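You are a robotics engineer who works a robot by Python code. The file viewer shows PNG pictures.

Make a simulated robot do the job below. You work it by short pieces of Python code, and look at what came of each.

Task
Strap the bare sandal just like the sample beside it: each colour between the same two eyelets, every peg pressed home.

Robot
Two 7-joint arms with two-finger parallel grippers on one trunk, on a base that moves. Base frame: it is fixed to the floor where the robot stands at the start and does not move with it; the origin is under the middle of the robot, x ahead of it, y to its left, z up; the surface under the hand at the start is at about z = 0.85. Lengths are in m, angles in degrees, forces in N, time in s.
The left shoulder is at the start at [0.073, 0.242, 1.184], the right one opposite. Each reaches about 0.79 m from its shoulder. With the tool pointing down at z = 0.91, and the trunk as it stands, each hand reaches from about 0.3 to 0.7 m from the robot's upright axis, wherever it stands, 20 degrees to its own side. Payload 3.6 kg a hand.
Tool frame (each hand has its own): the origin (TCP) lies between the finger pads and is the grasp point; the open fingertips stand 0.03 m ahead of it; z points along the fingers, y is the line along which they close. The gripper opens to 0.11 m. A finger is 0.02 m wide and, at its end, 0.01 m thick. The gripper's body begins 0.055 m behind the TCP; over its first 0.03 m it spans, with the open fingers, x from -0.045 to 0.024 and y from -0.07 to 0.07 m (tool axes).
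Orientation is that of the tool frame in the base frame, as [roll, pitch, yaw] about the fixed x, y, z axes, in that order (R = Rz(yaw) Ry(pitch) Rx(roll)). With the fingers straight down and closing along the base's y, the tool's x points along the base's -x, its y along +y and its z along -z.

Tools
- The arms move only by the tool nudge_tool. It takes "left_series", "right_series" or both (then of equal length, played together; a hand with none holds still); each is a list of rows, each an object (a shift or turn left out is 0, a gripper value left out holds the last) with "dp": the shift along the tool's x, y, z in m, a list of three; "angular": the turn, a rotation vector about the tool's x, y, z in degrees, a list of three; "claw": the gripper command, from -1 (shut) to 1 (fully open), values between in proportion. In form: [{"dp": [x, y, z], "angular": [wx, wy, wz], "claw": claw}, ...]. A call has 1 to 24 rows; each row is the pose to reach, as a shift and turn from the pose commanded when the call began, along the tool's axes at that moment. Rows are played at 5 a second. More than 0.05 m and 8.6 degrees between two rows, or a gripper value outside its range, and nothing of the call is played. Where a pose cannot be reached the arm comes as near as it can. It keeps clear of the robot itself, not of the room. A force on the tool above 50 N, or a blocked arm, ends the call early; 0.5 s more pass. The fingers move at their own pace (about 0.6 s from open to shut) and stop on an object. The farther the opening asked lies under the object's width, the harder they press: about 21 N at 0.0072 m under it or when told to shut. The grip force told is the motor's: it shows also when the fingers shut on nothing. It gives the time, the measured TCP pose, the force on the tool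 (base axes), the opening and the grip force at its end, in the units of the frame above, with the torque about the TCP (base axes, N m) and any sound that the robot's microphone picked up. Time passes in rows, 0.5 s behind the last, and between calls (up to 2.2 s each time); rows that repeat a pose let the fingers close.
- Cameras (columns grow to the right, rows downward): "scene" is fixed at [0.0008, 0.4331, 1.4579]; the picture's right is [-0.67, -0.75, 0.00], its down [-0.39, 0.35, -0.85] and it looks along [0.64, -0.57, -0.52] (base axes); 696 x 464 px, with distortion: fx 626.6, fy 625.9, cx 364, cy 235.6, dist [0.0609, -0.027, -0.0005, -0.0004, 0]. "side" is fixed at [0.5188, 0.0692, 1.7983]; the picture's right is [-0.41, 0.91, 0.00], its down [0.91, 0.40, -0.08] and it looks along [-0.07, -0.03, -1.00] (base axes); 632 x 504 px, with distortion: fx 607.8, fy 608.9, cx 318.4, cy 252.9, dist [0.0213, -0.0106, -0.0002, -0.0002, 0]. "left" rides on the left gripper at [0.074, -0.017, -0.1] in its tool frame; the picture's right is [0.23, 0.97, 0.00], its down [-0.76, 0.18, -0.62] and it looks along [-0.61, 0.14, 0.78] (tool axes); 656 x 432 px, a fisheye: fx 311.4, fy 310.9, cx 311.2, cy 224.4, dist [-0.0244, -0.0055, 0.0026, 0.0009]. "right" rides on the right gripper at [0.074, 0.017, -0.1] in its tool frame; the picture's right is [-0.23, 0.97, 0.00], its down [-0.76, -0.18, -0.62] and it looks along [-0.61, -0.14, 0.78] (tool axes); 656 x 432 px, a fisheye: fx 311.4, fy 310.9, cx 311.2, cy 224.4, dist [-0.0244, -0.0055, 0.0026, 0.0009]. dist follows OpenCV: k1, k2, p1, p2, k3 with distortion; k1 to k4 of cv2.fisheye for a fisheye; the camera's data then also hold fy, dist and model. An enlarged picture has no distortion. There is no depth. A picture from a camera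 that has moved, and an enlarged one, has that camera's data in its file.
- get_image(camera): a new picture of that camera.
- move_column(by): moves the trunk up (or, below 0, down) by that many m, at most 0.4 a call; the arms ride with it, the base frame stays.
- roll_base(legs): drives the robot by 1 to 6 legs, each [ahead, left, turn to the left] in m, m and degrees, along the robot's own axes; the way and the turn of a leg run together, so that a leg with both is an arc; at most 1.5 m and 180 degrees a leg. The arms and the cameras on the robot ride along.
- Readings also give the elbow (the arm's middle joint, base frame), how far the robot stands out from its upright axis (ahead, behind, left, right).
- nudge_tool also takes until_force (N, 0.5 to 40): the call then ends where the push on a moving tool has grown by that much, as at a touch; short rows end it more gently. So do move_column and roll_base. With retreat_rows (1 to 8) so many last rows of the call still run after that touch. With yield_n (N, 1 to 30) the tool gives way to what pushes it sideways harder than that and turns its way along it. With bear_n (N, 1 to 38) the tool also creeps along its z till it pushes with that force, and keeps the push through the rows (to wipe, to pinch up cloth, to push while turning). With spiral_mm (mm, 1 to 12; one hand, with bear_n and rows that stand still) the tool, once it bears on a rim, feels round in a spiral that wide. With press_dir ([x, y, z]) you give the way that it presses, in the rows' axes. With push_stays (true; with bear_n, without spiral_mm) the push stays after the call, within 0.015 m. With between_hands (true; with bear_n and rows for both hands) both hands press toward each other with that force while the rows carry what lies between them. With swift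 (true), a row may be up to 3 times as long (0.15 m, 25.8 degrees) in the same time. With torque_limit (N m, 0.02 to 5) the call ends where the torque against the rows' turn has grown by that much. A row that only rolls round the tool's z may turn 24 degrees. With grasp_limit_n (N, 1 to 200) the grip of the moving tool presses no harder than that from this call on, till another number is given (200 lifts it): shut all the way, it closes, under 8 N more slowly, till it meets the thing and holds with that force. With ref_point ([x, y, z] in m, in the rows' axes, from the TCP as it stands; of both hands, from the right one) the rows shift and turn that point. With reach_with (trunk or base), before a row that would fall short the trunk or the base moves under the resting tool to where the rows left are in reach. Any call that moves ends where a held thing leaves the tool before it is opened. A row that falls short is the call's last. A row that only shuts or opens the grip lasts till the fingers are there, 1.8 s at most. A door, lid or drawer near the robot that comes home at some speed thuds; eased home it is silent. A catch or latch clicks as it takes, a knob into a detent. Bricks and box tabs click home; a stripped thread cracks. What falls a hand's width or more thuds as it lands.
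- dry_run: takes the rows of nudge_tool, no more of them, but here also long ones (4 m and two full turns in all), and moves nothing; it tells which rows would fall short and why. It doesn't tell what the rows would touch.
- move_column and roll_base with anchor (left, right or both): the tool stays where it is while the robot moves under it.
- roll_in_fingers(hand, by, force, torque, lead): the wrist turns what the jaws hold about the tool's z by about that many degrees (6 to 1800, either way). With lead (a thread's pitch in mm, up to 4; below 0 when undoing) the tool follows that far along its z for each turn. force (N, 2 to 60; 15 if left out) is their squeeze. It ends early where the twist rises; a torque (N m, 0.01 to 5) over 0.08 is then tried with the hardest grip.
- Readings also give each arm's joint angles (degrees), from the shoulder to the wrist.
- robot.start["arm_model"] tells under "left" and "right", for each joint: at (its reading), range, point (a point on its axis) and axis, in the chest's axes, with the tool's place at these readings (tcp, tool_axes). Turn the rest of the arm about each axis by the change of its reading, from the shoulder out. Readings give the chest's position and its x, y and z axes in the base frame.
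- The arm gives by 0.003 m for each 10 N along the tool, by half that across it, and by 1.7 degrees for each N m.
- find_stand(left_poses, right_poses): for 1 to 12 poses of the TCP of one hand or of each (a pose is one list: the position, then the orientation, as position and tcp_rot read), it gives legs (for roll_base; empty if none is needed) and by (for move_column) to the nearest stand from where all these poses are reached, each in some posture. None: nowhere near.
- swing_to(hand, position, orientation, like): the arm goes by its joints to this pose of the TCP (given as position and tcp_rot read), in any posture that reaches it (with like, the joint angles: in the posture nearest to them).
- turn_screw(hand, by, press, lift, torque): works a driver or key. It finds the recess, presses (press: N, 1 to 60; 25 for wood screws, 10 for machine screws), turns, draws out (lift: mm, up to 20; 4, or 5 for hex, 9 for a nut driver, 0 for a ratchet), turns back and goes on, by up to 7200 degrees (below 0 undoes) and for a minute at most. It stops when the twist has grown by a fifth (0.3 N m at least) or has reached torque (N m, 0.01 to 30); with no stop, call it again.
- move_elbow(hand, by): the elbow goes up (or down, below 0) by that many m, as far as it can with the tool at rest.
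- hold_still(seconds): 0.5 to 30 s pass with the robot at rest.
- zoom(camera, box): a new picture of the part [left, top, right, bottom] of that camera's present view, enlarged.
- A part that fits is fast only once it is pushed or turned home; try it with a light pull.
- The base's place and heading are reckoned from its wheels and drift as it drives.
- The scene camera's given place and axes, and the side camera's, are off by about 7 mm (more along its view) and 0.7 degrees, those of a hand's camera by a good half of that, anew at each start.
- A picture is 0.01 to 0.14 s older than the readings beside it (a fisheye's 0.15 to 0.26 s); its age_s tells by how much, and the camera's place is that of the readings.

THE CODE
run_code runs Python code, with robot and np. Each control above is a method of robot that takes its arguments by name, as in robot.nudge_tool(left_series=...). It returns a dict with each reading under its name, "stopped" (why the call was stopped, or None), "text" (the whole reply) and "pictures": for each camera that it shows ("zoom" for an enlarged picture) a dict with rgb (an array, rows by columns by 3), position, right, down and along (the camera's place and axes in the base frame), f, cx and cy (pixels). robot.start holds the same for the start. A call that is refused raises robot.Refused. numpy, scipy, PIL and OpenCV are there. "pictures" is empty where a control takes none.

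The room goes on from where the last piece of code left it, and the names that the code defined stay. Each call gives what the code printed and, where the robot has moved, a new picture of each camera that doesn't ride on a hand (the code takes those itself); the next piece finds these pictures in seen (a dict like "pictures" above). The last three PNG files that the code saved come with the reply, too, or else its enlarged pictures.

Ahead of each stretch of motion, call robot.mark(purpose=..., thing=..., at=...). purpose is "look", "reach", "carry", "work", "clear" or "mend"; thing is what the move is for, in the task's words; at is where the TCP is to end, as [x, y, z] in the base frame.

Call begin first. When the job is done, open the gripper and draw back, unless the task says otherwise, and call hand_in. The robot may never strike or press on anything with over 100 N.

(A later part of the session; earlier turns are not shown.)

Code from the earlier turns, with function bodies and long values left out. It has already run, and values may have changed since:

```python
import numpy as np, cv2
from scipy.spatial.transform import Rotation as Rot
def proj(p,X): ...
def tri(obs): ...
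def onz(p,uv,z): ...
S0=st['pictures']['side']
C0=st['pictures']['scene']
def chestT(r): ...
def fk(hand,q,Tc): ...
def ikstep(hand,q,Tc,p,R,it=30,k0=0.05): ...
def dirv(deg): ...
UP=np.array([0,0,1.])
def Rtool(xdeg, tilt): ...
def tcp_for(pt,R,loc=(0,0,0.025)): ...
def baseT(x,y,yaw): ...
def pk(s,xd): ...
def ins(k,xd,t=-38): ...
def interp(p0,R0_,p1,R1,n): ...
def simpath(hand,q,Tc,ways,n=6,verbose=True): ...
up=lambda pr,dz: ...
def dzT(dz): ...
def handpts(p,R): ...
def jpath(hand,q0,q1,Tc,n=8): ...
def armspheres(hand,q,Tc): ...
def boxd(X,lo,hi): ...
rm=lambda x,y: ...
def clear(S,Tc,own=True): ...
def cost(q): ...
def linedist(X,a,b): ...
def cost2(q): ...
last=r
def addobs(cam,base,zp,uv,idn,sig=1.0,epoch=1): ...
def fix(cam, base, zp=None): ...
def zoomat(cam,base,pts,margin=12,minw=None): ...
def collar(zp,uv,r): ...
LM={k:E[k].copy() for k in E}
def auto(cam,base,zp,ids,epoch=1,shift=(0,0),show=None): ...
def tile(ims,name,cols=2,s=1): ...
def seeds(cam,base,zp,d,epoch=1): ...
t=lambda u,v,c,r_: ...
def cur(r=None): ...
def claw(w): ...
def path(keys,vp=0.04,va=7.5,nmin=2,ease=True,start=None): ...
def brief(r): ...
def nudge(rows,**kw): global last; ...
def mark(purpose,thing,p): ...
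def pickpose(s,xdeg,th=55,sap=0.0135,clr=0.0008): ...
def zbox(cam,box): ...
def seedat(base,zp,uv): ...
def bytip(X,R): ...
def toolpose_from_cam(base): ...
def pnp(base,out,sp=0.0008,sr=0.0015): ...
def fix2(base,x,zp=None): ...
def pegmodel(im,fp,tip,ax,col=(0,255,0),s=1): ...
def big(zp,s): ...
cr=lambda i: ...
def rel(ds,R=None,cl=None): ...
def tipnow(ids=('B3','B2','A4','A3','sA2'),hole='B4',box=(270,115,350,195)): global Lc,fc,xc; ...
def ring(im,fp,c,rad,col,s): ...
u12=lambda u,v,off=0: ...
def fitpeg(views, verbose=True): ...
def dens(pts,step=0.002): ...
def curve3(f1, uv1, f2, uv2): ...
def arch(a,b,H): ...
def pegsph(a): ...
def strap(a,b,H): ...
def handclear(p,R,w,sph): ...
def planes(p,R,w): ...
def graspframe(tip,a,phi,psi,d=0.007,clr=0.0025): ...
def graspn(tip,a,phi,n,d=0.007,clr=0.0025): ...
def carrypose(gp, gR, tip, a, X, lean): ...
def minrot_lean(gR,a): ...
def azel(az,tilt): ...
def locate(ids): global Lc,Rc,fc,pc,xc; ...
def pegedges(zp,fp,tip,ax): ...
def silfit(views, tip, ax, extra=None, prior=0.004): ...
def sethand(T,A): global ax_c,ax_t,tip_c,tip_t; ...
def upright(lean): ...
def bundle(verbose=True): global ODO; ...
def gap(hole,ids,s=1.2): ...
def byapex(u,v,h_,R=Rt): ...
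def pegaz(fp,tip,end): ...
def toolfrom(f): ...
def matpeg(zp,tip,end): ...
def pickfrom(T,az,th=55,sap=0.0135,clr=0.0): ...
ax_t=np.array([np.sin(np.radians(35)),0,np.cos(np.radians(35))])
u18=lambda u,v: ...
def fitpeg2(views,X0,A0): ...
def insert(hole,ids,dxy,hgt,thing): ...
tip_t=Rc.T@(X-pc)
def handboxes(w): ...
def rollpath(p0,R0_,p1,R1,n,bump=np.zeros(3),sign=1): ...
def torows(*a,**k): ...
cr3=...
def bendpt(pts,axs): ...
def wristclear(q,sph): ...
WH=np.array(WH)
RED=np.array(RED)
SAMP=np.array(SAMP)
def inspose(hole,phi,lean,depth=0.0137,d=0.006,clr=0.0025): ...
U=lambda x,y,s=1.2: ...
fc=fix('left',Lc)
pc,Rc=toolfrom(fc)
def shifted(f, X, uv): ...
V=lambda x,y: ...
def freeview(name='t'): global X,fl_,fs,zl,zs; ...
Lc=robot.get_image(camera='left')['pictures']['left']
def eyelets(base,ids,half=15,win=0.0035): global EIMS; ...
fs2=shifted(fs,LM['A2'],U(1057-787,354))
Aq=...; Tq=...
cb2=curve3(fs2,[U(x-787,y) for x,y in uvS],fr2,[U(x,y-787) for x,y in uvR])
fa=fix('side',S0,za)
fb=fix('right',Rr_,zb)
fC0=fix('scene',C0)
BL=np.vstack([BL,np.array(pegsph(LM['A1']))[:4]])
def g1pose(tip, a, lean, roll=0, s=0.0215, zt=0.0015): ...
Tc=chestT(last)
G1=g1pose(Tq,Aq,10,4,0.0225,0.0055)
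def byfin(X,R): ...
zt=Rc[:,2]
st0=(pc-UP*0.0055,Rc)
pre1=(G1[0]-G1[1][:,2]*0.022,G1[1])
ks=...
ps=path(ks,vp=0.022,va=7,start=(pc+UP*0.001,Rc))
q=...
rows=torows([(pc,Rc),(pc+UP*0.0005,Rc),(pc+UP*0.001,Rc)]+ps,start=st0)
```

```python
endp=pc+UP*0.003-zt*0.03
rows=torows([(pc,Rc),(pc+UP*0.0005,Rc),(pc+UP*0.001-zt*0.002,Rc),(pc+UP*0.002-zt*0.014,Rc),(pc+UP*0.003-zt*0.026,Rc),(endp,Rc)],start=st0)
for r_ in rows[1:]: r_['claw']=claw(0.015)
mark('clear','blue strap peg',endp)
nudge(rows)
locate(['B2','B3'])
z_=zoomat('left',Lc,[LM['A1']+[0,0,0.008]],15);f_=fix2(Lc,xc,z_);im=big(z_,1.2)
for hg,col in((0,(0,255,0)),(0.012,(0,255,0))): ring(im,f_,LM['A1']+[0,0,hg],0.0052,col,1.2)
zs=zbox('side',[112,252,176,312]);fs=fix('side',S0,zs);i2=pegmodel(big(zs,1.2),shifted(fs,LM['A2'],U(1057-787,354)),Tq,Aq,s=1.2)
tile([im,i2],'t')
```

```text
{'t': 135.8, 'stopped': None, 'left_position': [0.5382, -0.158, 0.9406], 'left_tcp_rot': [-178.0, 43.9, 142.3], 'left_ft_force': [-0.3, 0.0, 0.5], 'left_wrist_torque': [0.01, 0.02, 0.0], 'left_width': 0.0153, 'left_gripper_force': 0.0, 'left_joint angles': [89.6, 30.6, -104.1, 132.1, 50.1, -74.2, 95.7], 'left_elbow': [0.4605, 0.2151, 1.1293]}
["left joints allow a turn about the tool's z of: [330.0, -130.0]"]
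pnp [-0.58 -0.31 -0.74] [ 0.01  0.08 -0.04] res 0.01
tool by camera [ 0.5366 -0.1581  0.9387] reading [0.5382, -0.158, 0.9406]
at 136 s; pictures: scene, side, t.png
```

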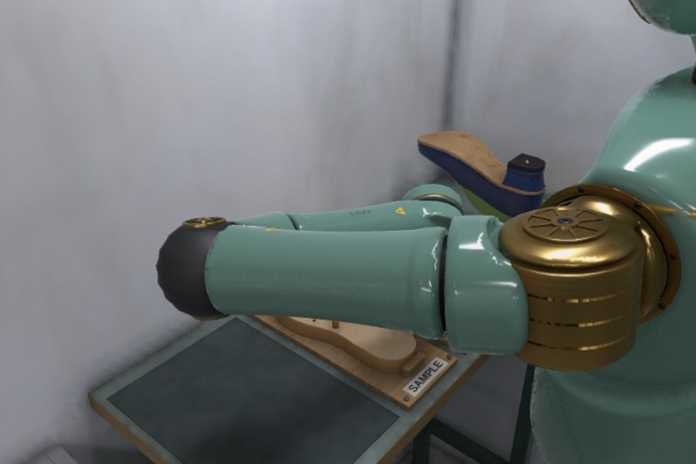

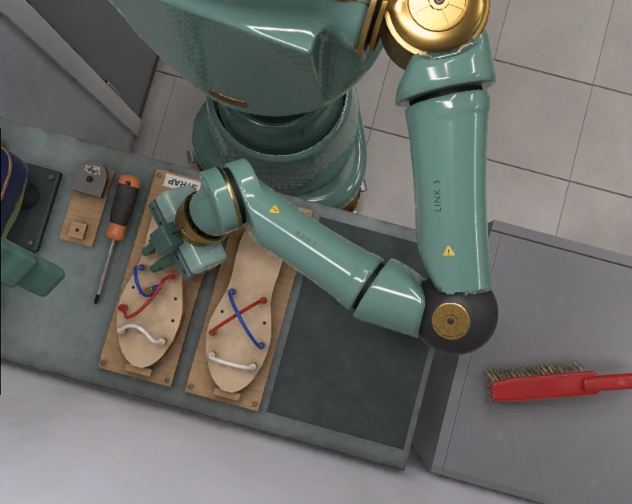

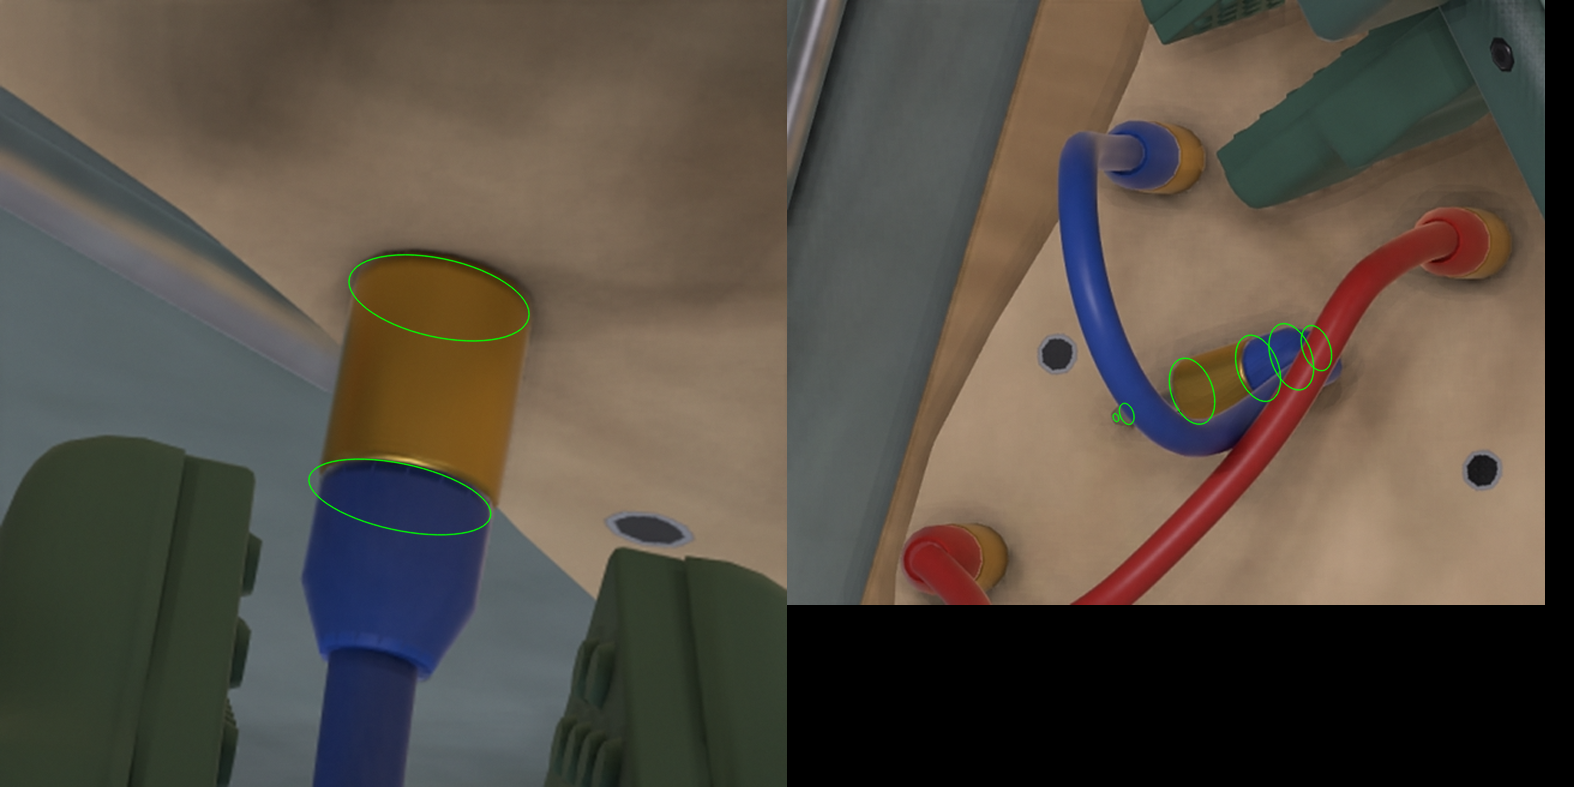

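```python
pre1=(G1[0]-G1[1][:,2]*0.036+dirv(-49)*0.003,G1[1])
ks=[byfin([0.547,-0.173,0.888+0.072],Rtool(139,-28)),
    byfin([0.580,-0.182,0.888+0.105],Rtool(135,-8)),
    byfin([0.609,-0.185,0.888+0.080],G1[1]),pre1]
ps=path(ks,vp=0.025,va=7.5,start=(pc,Rc))
print([(handclear(p_,R_,0.0155,RED)[1],handclear(p_,R_,0.0155,BL)[1]) for p_,R_ in ps])
if min(min(handclear(p_,R_,0.0155,RED)[1],handclear(p_,R_,0.0155,BL)[1]) for p_,R_ in ps)>5:
    mark('reach','blue strap free peg',pre1[0])
    nudge(torows(ps,start=(pc,Rc)))
    Lc=robot.get_image(camera='left')['pictures']['left']
    zl=zbox('left',[220,70,420,270]);f_=fix('left',Lc,zl);i1=pegmodel(big(zl,1.2),f_,Tq,Aq,s=1.2)
    for k in('A2','B2','B3'): ring(i1,f_,LM[k],0.0022,(255,255,0),1.2)
    tile([i1,Lc['rgb']],'t')
```

```text
[(np.float64(13.2), np.float64(11.9)), (np.float64(20.9), np.float64(10.5)), (np.float64(34.2), np.float64(12.1)), (np.float64(45.8), np.float64(13.5)), (np.float64(53.4), np.float64(17.0)), (np.float64(51.8), np.float64(18.1)), (np.float64(45.6), np.float64(17.7)), (np.float64(34.3), np.float64(19.1)), (np.float64(15.2), np.float64(14.9)), (np.float64(7.8), np.float64(12.3)), (np.float64(7.9), np.float64(8.2))]
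{'t': 138.5, 'stopped': None, 'left_position': [0.606, -0.1802, 0.9577], 'left_tcp_rot': [176.4, -10.3, 130.1], 'left_ft_force': [0.3, -0.3, 0.5], 'left_wrist_torque': [-0.03, 0.03, -0.01], 'left_width': 0.0153, 'left_gripper_force': 0.1, 'left_joint angles': [107.4, -2.1, -108.5, 76.3, 135.6, -102.6, 53.1], 'left_elbow': [0.5027, 0.0427, 1.2166]}
["left joints allow a turn about the tool's z of: [260.0, -140.0]"]
at 138 s; pictures: scene, side, t.png
```

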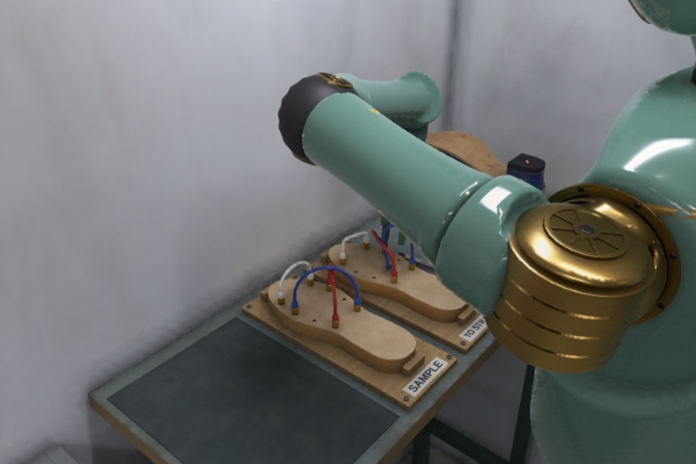

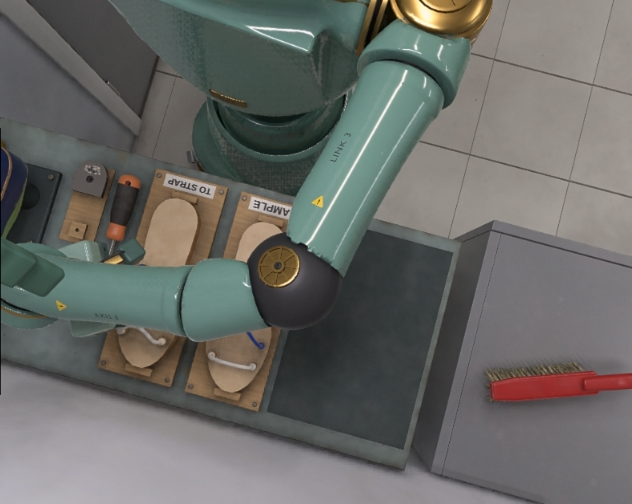

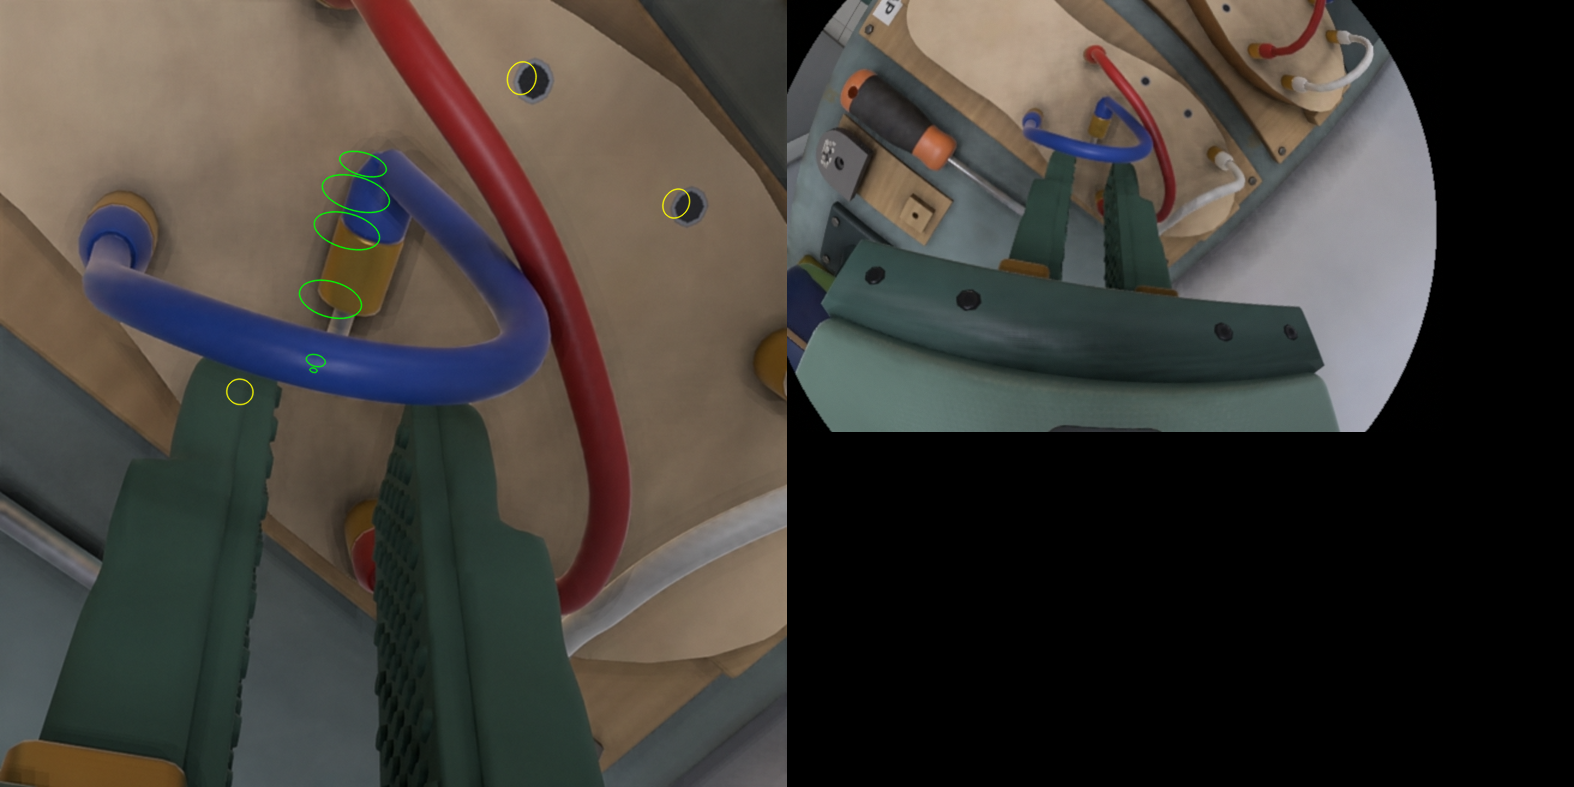

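```python
def locate(ids,win=0.0035):
    global Lc,xc,fc,pc,Rc
    Lc=robot.get_image(camera='left')['pictures']['left'];out,_=eyelets(Lc,ids,win=win);xc=pnp(Lc,out);fc=fix2(Lc,xc)
    pc,Rc=toolfrom(fc);print('tool by camera',pc,'reading',last['left_position']);return pc,Rc
locate(['B2','B3','sA2'],0.006)
tile(EIMS,'e',cols=3,s=0.4)
zl=zbox('left',[270,85,370,185]);fl_=fix2(Lc,xc,zl);i1=pegmodel(big(zl,1.2),fl_,Tq,Aq,s=1.2)
zc=zbox('scene',[360,215,440,290]);fcs=fix('scene',C0,zc);i2=pegmodel(big(zc,1.2),fcs,Tq,Aq,s=1.2)
for k in('B2','B3'): ring(i2,fcs,LM[k],0.0022,(255,255,0),1.2)
tile([i1,i2],'t')
```

```text
pnp [-0.65 -0.77 -1.36] [-0.01  0.25 -0.22] res 0.05
tool by camera [ 0.6048 -0.1812  0.9574] reading [0.606, -0.1802, 0.9577]
at 138 s; pictures: e.png, t.png
```

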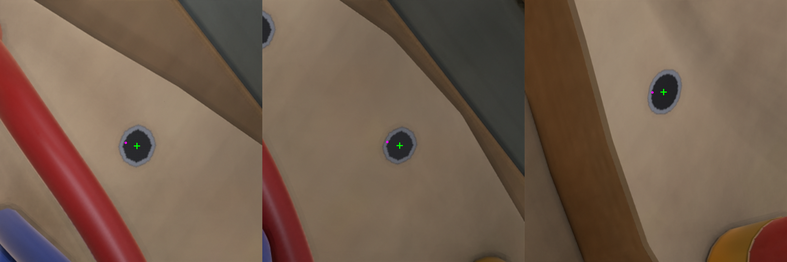

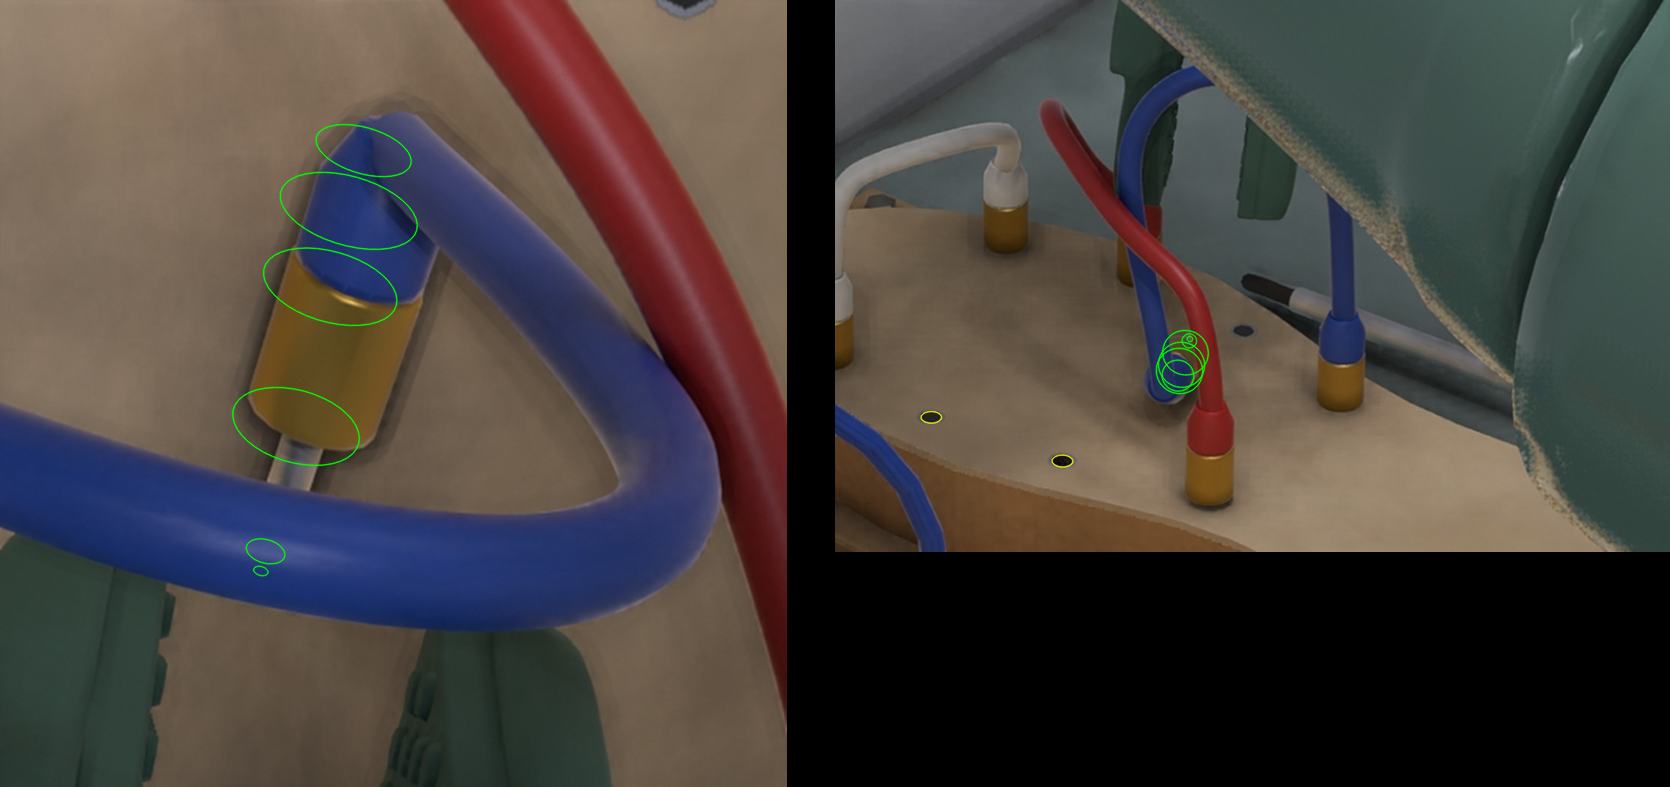

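```python
views=[(fl_,[('side',0,0.0052,U(252,390)),('side',0,0.0052,U(294,265)),('side',0,0.0052,U(378,428)),('side',0,0.0052,U(420,305)),('side',0,0,U(296,465)),
   ('ring',0.0137,0.005,U(310,445)),('ring',0.0257,0.0052,U(350,294))]),
  (fcs,[('pt',0.0362,0,U(1165-835,386))]),(fs2,[('pt',0,0,U(1114-787,416)),('side',0,0.0052,U(1210-787,351)),('side',0,0.0052,U(1205-787,418))])]
Tq,Aq=silfit(views,Tq,Aq,extra=lambda t,a:[((t-a*0.0137)[2]-0.888-0.0052*np.sqrt(1-a[2]**2))/0.0003])
print('hinge',Tq-Aq*0.0362-[0,0,0.888],Tq-[0,0,0.888])
i1=pegmodel(big(zl,1.2),fl_,Tq,Aq,s=1.2);i2=pegmodel(big(zc,1.2),fcs,Tq,Aq,s=1.2)
for im_,f_ in((i1,fl_),(i2,fcs)):
    for u_ in proj(f_,np.vstack([cr3[::2],BL[::2,:3]])): cv2.circle(im_,(int((u_[0]+.5)*1.2),int((u_[1]+.5)*1.2)),2,(0,255,255),-1)
tile([i1,i2],'t')
for lean,roll,s_,zt_ in((10,4,0.0225,0.0055),(8,4,0.022,0.0045),(6,4,0.021,0.0038),(6,2,0.020,0.0032),(8,3,0.021,0.0042),(4,3,0.0195,0.003)):
    G=g1pose(Tq,Aq,lean,roll,s_,zt_)
    print(lean,roll,s_,G[0]-pc,handclear(*G,0.0153,RED),handclear(*G,0.0153,BL),planes(*G,0.0153)[:2],'depth',[np.round((0.03-(G[1].T@(Tq-Aq*k-G[0]))[2])*1000,1) for k in(0.014,s_)])
```

```text
tip [ 0.6051 -0.1757  0.8924] axis [ 0.5605 -0.7984 -0.2199] az -54.9 tilt 77.3 res [ -5.   -7.1   0.7  -0.4   2.5   1.    0.2  -0.1   1.4  -1.6   2.5  -3.1   1.1   2.9 -13.    7.7]
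hinge [ 0.5848 -0.1468  0.0123] [ 0.6051 -0.1757  0.0044]
10 4 0.0225 [-0.0056  0.0106 -0.0362] ('fin+', np.float64(2.5)) ('blk-', np.float64(1.1)) ('tip-', np.float64(0.4)) depth [np.float64(3.5), np.float64(3.9)]
8 4 0.022 [-0.0058  0.011  -0.0367] ('fin+', np.float64(1.8)) ('blk-', np.float64(-0.9)) ('tip-', np.float64(0.1)) depth [np.float64(4.1), np.float64(4.8)]
6 4 0.021 [-0.0058  0.011  -0.0369] ('fin+', np.float64(1.5)) ('blk-', np.float64(-2.1)) ('tip-', np.float64(0.1)) depth [np.float64(4.4), np.float64(5.2)]
6 2 0.02 [-0.0045  0.0107 -0.0375] ('fin+', np.float64(0.8)) ('blk-', np.float64(-1.5)) ('tip-', np.float64(0.1)) depth [np.float64(4.9), np.float64(5.6)]
8 3 0.021 [-0.0049  0.0105 -0.037 ] ('fin+', np.float64(1.8)) ('blk-', np.float64(-0.1)) ('tip-', np.float64(0.1)) depth [np.float64(4.3), np.float64(4.9)]
4 3 0.0195 [-0.005   0.0107 -0.0372] ('fin+', np.float64(0.8)) ('blk-', np.float64(-2.6)) ('tip-', np.float64(0.3)) depth [np.float64(4.9), np.float64(5.7)]
at 138 s; pictures: t.png
```

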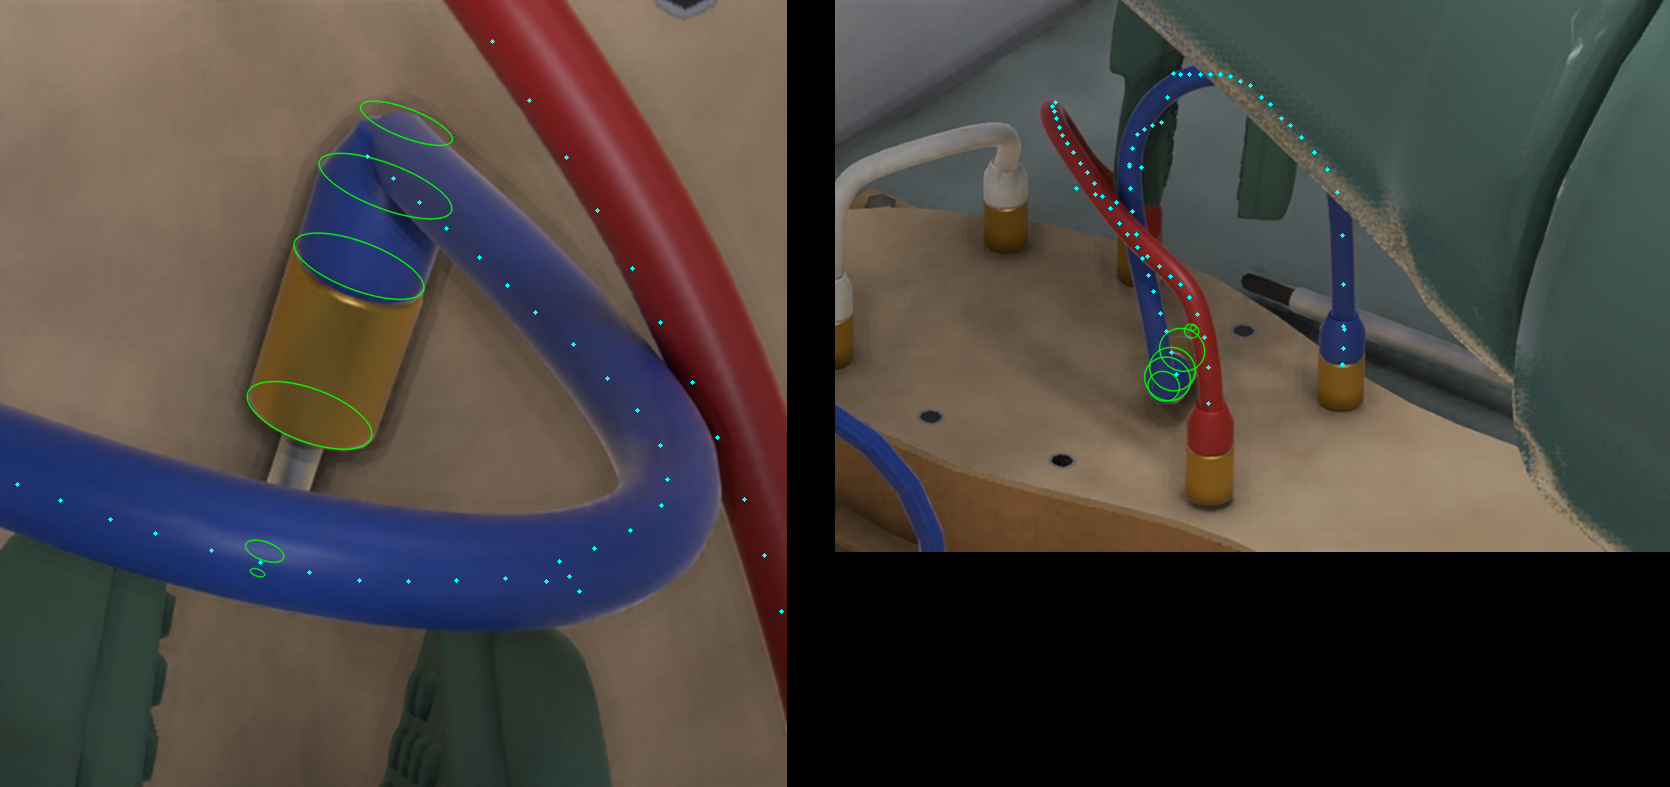

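```python
c0=onz(fl_,U(311,416),0.888+0.0053);c1=onz(fl_,U(359,267),0.888+0.0077);Aq=(c0-c1)/np.linalg.norm(c0-c1);Tq=c0+Aq*0.0137
print(np.linalg.norm(c0-c1),Tq,Aq)
G1=g1pose(Tq,Aq,10,4,0.0225,0.0055)
print(G1[0]-pc,handclear(*G1,0.0153,RED),handclear(*G1,0.0153,BL),planes(*G1,0.0153)[:2],np.degrees(Rot.from_matrix(G1[1]@Rc.T).as_rotvec()))
zt=G1[1][:,2]
ps=path([(G1[0]-zt*0.012+dirv(-52)*0.001,G1[1]),(G1[0]-zt*0.004,G1[1])],vp=0.005,va=3,start=(pc,Rc),ease=False)+[(G1[0]-UP*k,G1[1]) for k in(-0.002,-0.0005,0.001,0.0025)]
print([(handclear(p_,R_,0.0153,RED)[1],handclear(p_,R_,0.0153,BL)[1]) for p_,R_ in ps])
mark('reach','blue strap free peg',G1[0])
nudge(torows(ps,start=(pc,Rc)),until_force=2.5)
locate(['B2','B3'],0.006)
zl=zbox('left',[250,95,400,225]);fl_=fix2(Lc,xc,zl);i1=pegmodel(big(zl,1.2),fl_,Tq,Aq,s=1.2)
zc=zbox('scene',[360,215,440,290]);fcs=fix('scene',C0,zc)
tile([i1,big(zc,1.2)],'t')
print(planes(pc,Rc,0.0153),[np.round(Rc.T@(Tq-Aq*k-pc)*1000,1) for k in(0.0137,0.0257)])
```

```text
0.012033687055750458 [ 0.6057 -0.1756  0.8906] [ 0.5675 -0.7988 -0.1994]
[-0.0049  0.0103 -0.0362] ('fin+', np.float64(2.5)) ('blk-', np.float64(1.7)) ('tip-', np.float64(0.4)) [-0.1161 -0.5942 -4.7764]
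[(np.float64(7.3), np.float64(6.8)), (np.float64(4.4), np.float64(5.6)), (np.float64(3.7), np.float64(4.8)), (np.float64(3.4), np.float64(4.0)), (np.float64(3.1), np.float64(3.2)), (np.float64(2.8), np.float64(2.6)), (np.float64(2.5), np.float64(2.1)), (np.float64(2.2), np.float64(1.9)), (np.float64(2.4), np.float64(1.9)), (np.float64(2.7), np.float64(1.4)), (np.float64(2.9), np.float64(1.2))]
{'t': 141.4, 'stopped': "stopped in row 11 (left hand): the force on the tool changed by as much as was asked; the commanded pose now lies on the row's line, as far along as the tool got", 'left_position': [0.6022, -0.1701, 0.9201], 'left_tcp_rot': [175.9, -10.0, 125.6], 'left_ft_force': [0.5, -0.5, 2.2], 'left_wrist_torque': [-0.03, 0.02, 0.01], 'left_width': 0.0152, 'left_gripper_force': 0.2, 'left_joint angles': [103.1, -0.1, -109.5, 79.4, 128.1, -99.2, 49.6], 'left_elbow': [0.5049, 0.05, 1.1929]}
["left joints allow a turn about the tool's z of: [250.0, -150.0]", "stopped in row 11 (left hand): the force on the tool changed by as much as was asked; the commanded pose now lies on the row's line, as far along as the tool got"]
pnp [-1.09  0.41 -0.43] [0.03 0.13 0.  ] res 0.01
tool by camera [ 0.6004 -0.1692  0.9199] reading [0.6022, -0.1701, 0.9201]
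('tip-', np.float64(-1.0), 'wall', 85) [array([ 0.4, -1.3, 27.1]), array([12.4, -1.2, 26.8])]
at 141 s; pictures: scene, side, t.png
```

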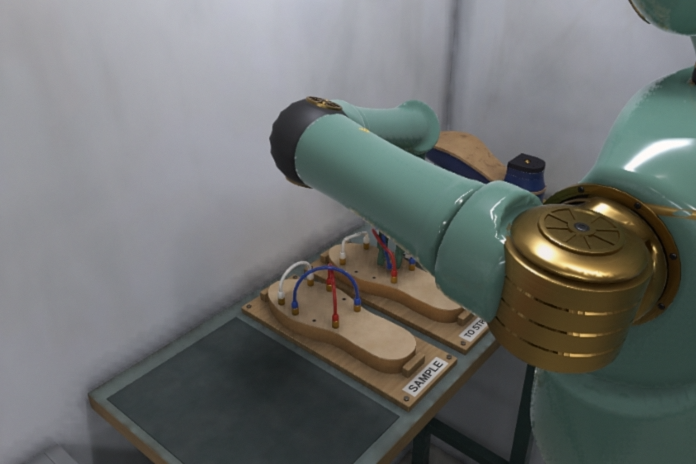

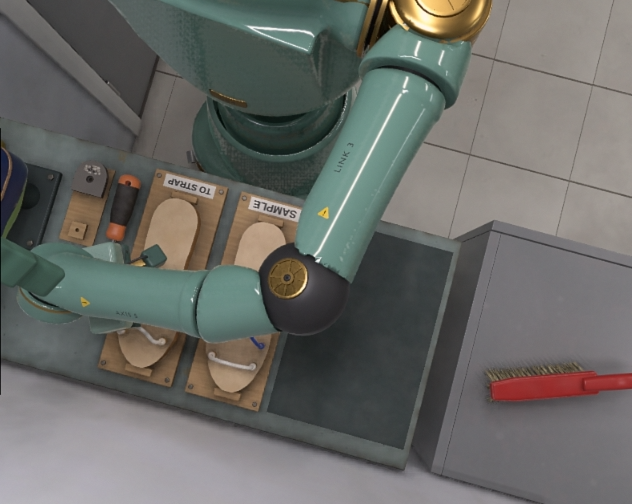

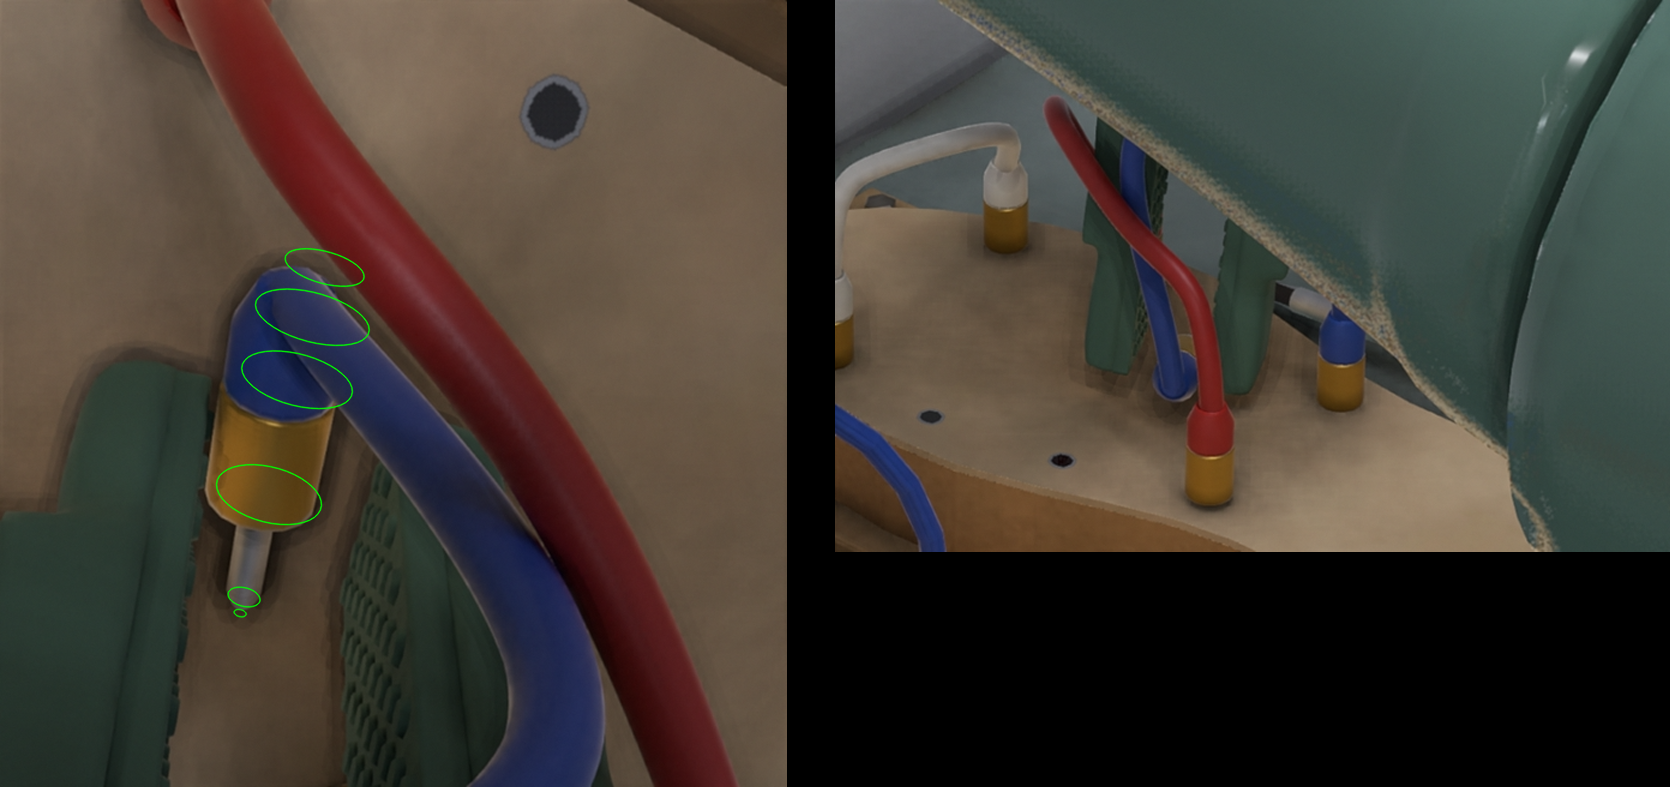

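```python
d=UP*0.0006-Rc[:,1]*0.0016
mark('reach','blue strap free peg',pc+d)
rows=rel([d]*3,Rc,cl=-1)
nudge(rows,grasp_limit_n=3)
locate(['B2','B3'],0.006)
zl=zbox('left',[250,95,400,225]);fl_=fix2(Lc,xc,zl)
zc=zbox('scene',[360,215,440,290]);fcs=fix('scene',C0,zc)
tile([big(zl,1.2),big(zc,1.2)],'t')
```

```text
{'t': 142.1, 'stopped': None, 'left_position': [0.5996, -0.1703, 0.9205], 'left_tcp_rot': [176.1, -10.0, 125.6], 'left_ft_force': [-0.2, 0.8, -0.6], 'left_wrist_torque': [-0.02, -0.02, 0.01], 'left_width': 0.0101, 'left_gripper_force': 3.2, 'left_joint angles': [103.2, -0.2, -109.4, 79.7, 128.3, -99.2, 49.9], 'left_elbow': [0.5051, 0.0533, 1.1936]}
['left_mean force: [0.34, -0.19, 0.09]', 'right_mean force: [0.13, -0.37, 0.05]', "left joints allow a turn about the tool's z of: [250.0, -150.0]"]
pnp [ 0.21  1.37 -0.29] [ 0.12  0.01 -0.  ] res 0.01
tool by camera [ 0.5985 -0.1703  0.9203] reading [0.5996, -0.1703, 0.9205]
at 142 s; pictures: scene, side, t.png
```

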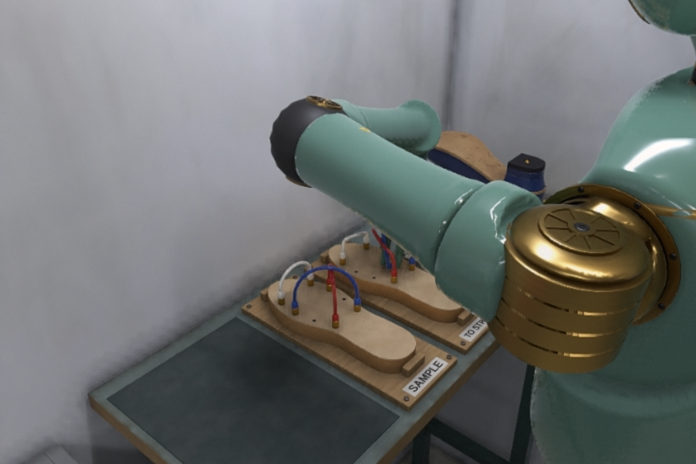

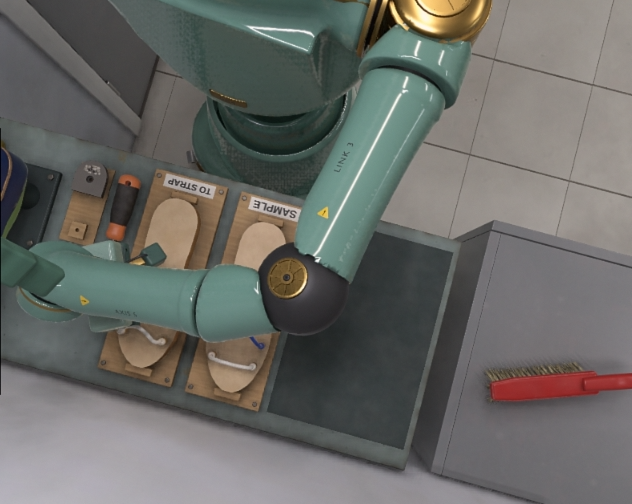

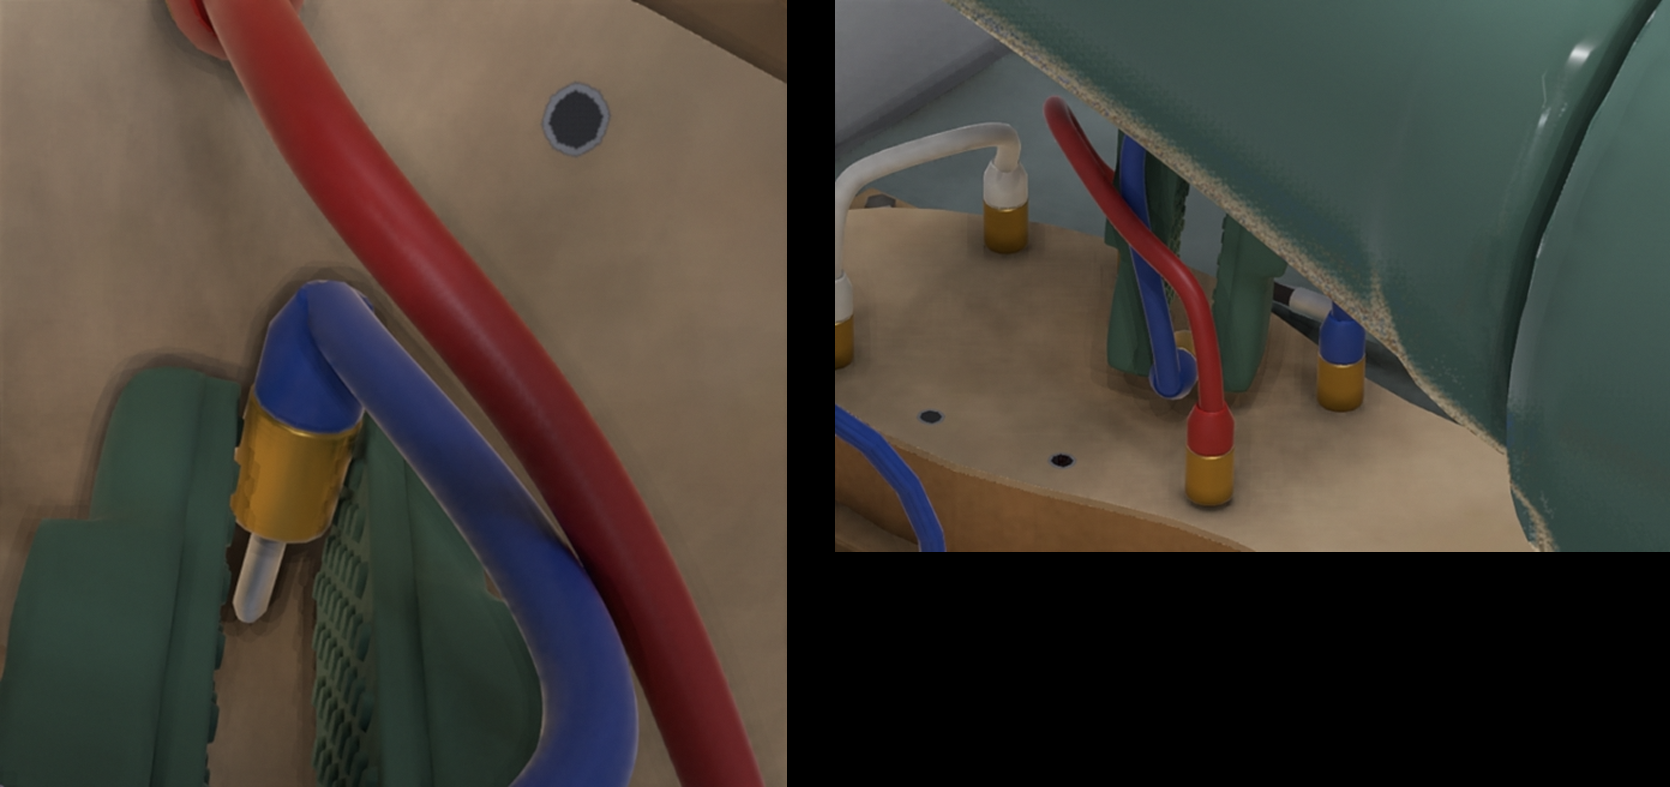

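```python
def inhand(views,T0,A0,prior=0.006):
    T,A=silfit(views,T0,A0,extra=lambda t,a:[(Rc.T@(t-a*0.02-pc))[1]/0.0004,(Rc.T@a)[1]/0.015],prior=prior)
    sethand(T,A);print('tip_t',np.round(tip_t*1000,1),'phi %.1f'%np.degrees(np.arctan2(ax_t[0],ax_t[2])),'collar mid',np.round((tip_t-ax_t*0.0197)*1000,1));return T,A
views=[(fl_,[('pt',0.0003,0,U(249,617)),('side',0,0,U(265,555)),('ring',0.0137,0.005,U(282,540)),('ring',0.0257,0.0052,U(300,430)),('side',0,0.0052,U(324,520))]),(fcs,[('pt',0.0362,0,U(1169-835,385))])]
Tq,Aq=inhand(views,Tq,Aq)
print(Tq-[0,0,0.888],Tq-Aq*0.0362-[0,0,0.888])
tile([pegmodel(big(zl,1.2),fl_,Tq,Aq,s=1.2),pegmodel(big(zc,1.2),fcs,Tq,Aq,s=1.2)],'t')
e2=np.array([onz(fs2,U(x-787,y),0.888) for x,y in[(1150,20),(1140,55),(1110,120),(1057,222),(1010,305),(970,378)]]);print(e2)
```

```text
tip [ 0.605  -0.1768  0.8902] axis [ 0.5685 -0.7806 -0.2598] az -53.9 tilt 74.9 res [-0.  -1.   0.3  2.4  0.3  0.1 -3.9  0.1 -1.1  1.2 -1.2  0.1]
tip_t [-14.2  -0.5  28.1] phi -85.0 collar mid [ 5.4 -0.5 26.4]
[ 0.605  -0.1768  0.0022] [ 0.5844 -0.1485  0.0116]
[[ 0.5513 -0.1965  0.888 ]
 [ 0.5565 -0.1956  0.888 ]
 [ 0.567  -0.1955  0.888 ]
 [ 0.5838 -0.1962  0.888 ]
 [ 0.5976 -0.1973  0.888 ]
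 [ 0.6097 -0.1981  0.888 ]]
at 142 s; pictures: t.png
```

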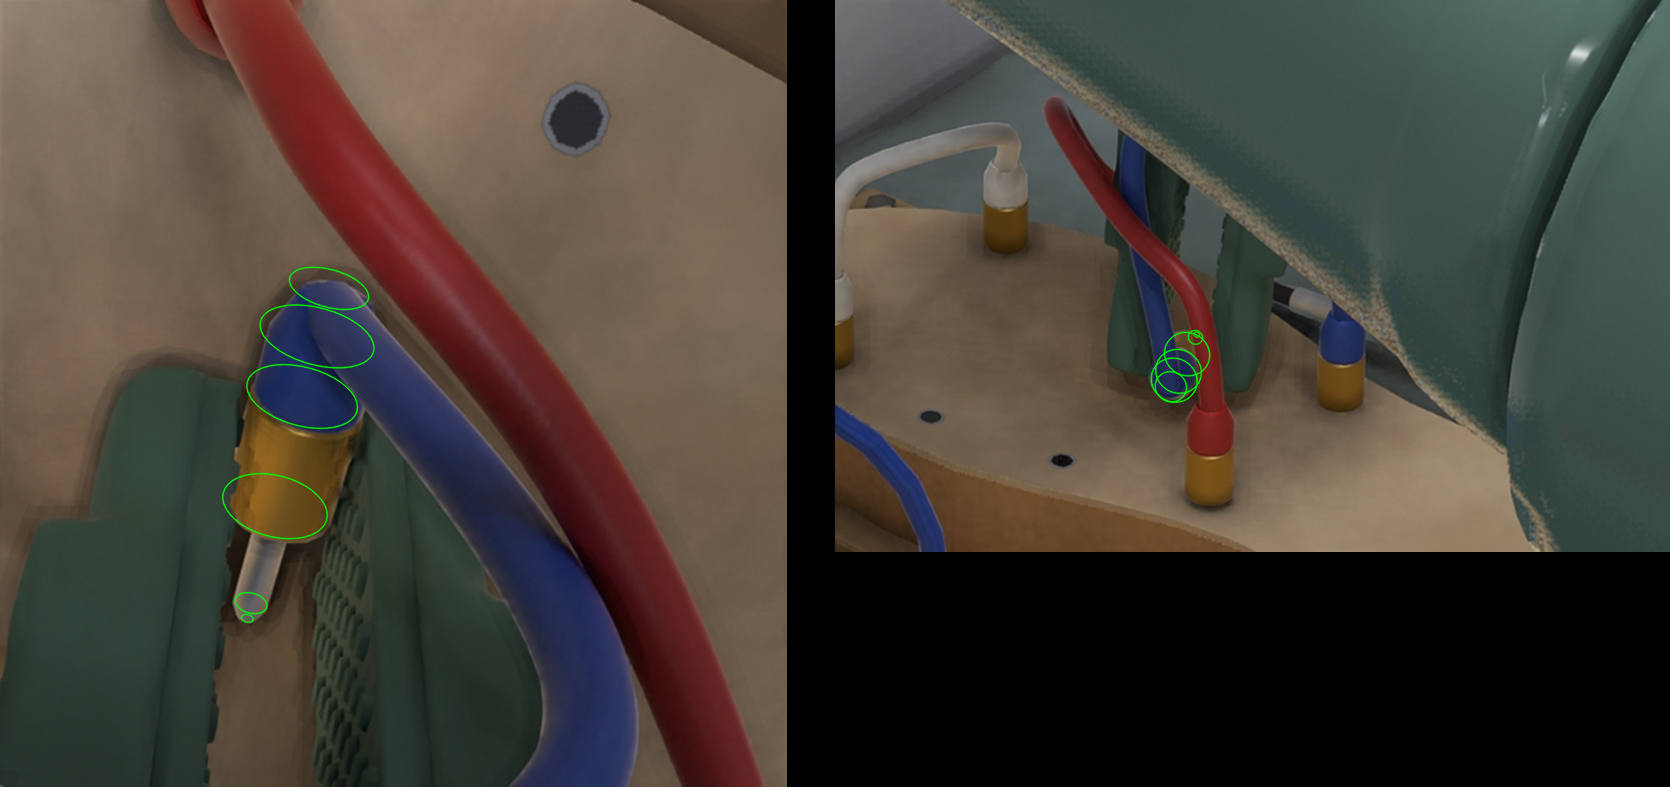

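```python
Pt=np.array([0.0047,0,0.0265])
def byP(X,R): return np.array(X)+[0,0,0.888]-R@Pt,R
Redge=Rtool(85.5,3)
ks=[byP([0.599,-0.178,0.011],Rot.from_rotvec([0,0,np.radians(-12)]).as_matrix()@Rc),byP([0.602,-0.200,0.011],Rtool(93,5)),byP([0.602,-0.208,0.006],Redge)]
ps=path(ks,vp=0.012,va=6,start=(pc,Rc))
Tc=chestT(last);q=np.array(last['left_joint angles'],float);PA1=np.array(pegsph(LM['A1'])+[np.r_[LM['A1']+UP*z,0.0026] for z in(0.035,0.045,0.055)])
for p_,R_ in ps:
    q,ep,er,pts=ikstep('left',q,Tc,p_,R_,it=30)
    print(np.round(p_+R_@Pt-[0,0,0.888],3),handclear(p_,R_,0.0101,RED),handclear(p_,R_,0.0101,PA1),planes(p_,R_,0.01)[:2],np.round(q).astype(int),round(ep*1000,1))
mark('carry','blue strap free peg',ps[-1][0])
nudge(torows(ps,start=(pc,Rc)))
Lc=robot.get_image(camera='left')['pictures']['left']
zl=zbox('left',[230,75,400,235])
zc=zbox('scene',[360,215,440,290]);fcs=fix('scene',C0,zc)
tile([big(zl,1.2),big(zc,1.2),Lc['rgb']],'t')
```

```text
[ 0.596 -0.166  0.008] ('fin+', np.float64(6.4)) ('fin-', np.float64(7.1)) ('tip-', np.float64(0.9)) [  98    0 -103   79  125 -107   51] 0.0
[ 0.598 -0.173  0.01 ] ('fin+', np.float64(4.5)) ('fin-', np.float64(6.5)) ('tip-', np.float64(2.8)) [  96    0  -99   78  123 -111   49] 0.0
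[ 0.599 -0.18   0.011] ('fin+', np.float64(6.5)) ('fin-', np.float64(7.2)) ('tip-', np.float64(3.7)) [  94   -1  -97   78  122 -113   45] 0.0
[ 0.6   -0.186  0.011] ('fin+', np.float64(8.1)) ('fin-', np.float64(8.8)) ('tip-', np.float64(4.3)) [  93   -1  -95   78  120 -114   40] 0.0
[ 0.601 -0.191  0.011] ('fin+', np.float64(8.2)) ('fin-', np.float64(10.8)) ('tip-', np.float64(5.0)) [  92   -1  -93   78  119 -114   34] 0.0
[ 0.602 -0.196  0.011] ('fin+', np.float64(9.2)) ('fin-', np.float64(13.1)) ('tip-', np.float64(5.6)) [  91   -1  -92   78  118 -113   29] 0.0
[ 0.602 -0.202  0.011] ('fin+', np.float64(12.8)) ('fin-', np.float64(15.6)) ('tip+', np.float64(5.5)) [  90   -1  -91   78  117 -112   23] 0.0
[ 0.602 -0.206  0.008] ('tip+', np.float64(16.3)) ('fin-', np.float64(17.3)) ('tip+', np.float64(2.8)) [  89   -1  -90   78  116 -111   19] 0.0
[ 0.602 -0.208  0.006] ('fin+', np.float64(17.5)) ('fin-', np.float64(17.8)) ('tip+', np.float64(1.3)) [  89   -1  -90   78  115 -111   17] 0.0
{'t': 144.8, 'stopped': None, 'left_position': [0.6031, -0.2137, 0.9203], 'left_tcp_rot': [179.9, -3.1, 85.4], 'left_ft_force': [0.4, 0.0, 0.3], 'left_wrist_torque': [0.0, 0.02, -0.01], 'left_width': 0.0101, 'left_gripper_force': 3.3, 'left_joint angles': [95.8, -1.1, -99.2, 78.5, 118.7, -100.2, 12.6], 'left_elbow': [0.5035, 0.0445, 1.1597]}
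["left joints allow a turn about the tool's z of: [210.0, -190.0]"]
at 145 s; pictures: scene, side, t.png
```

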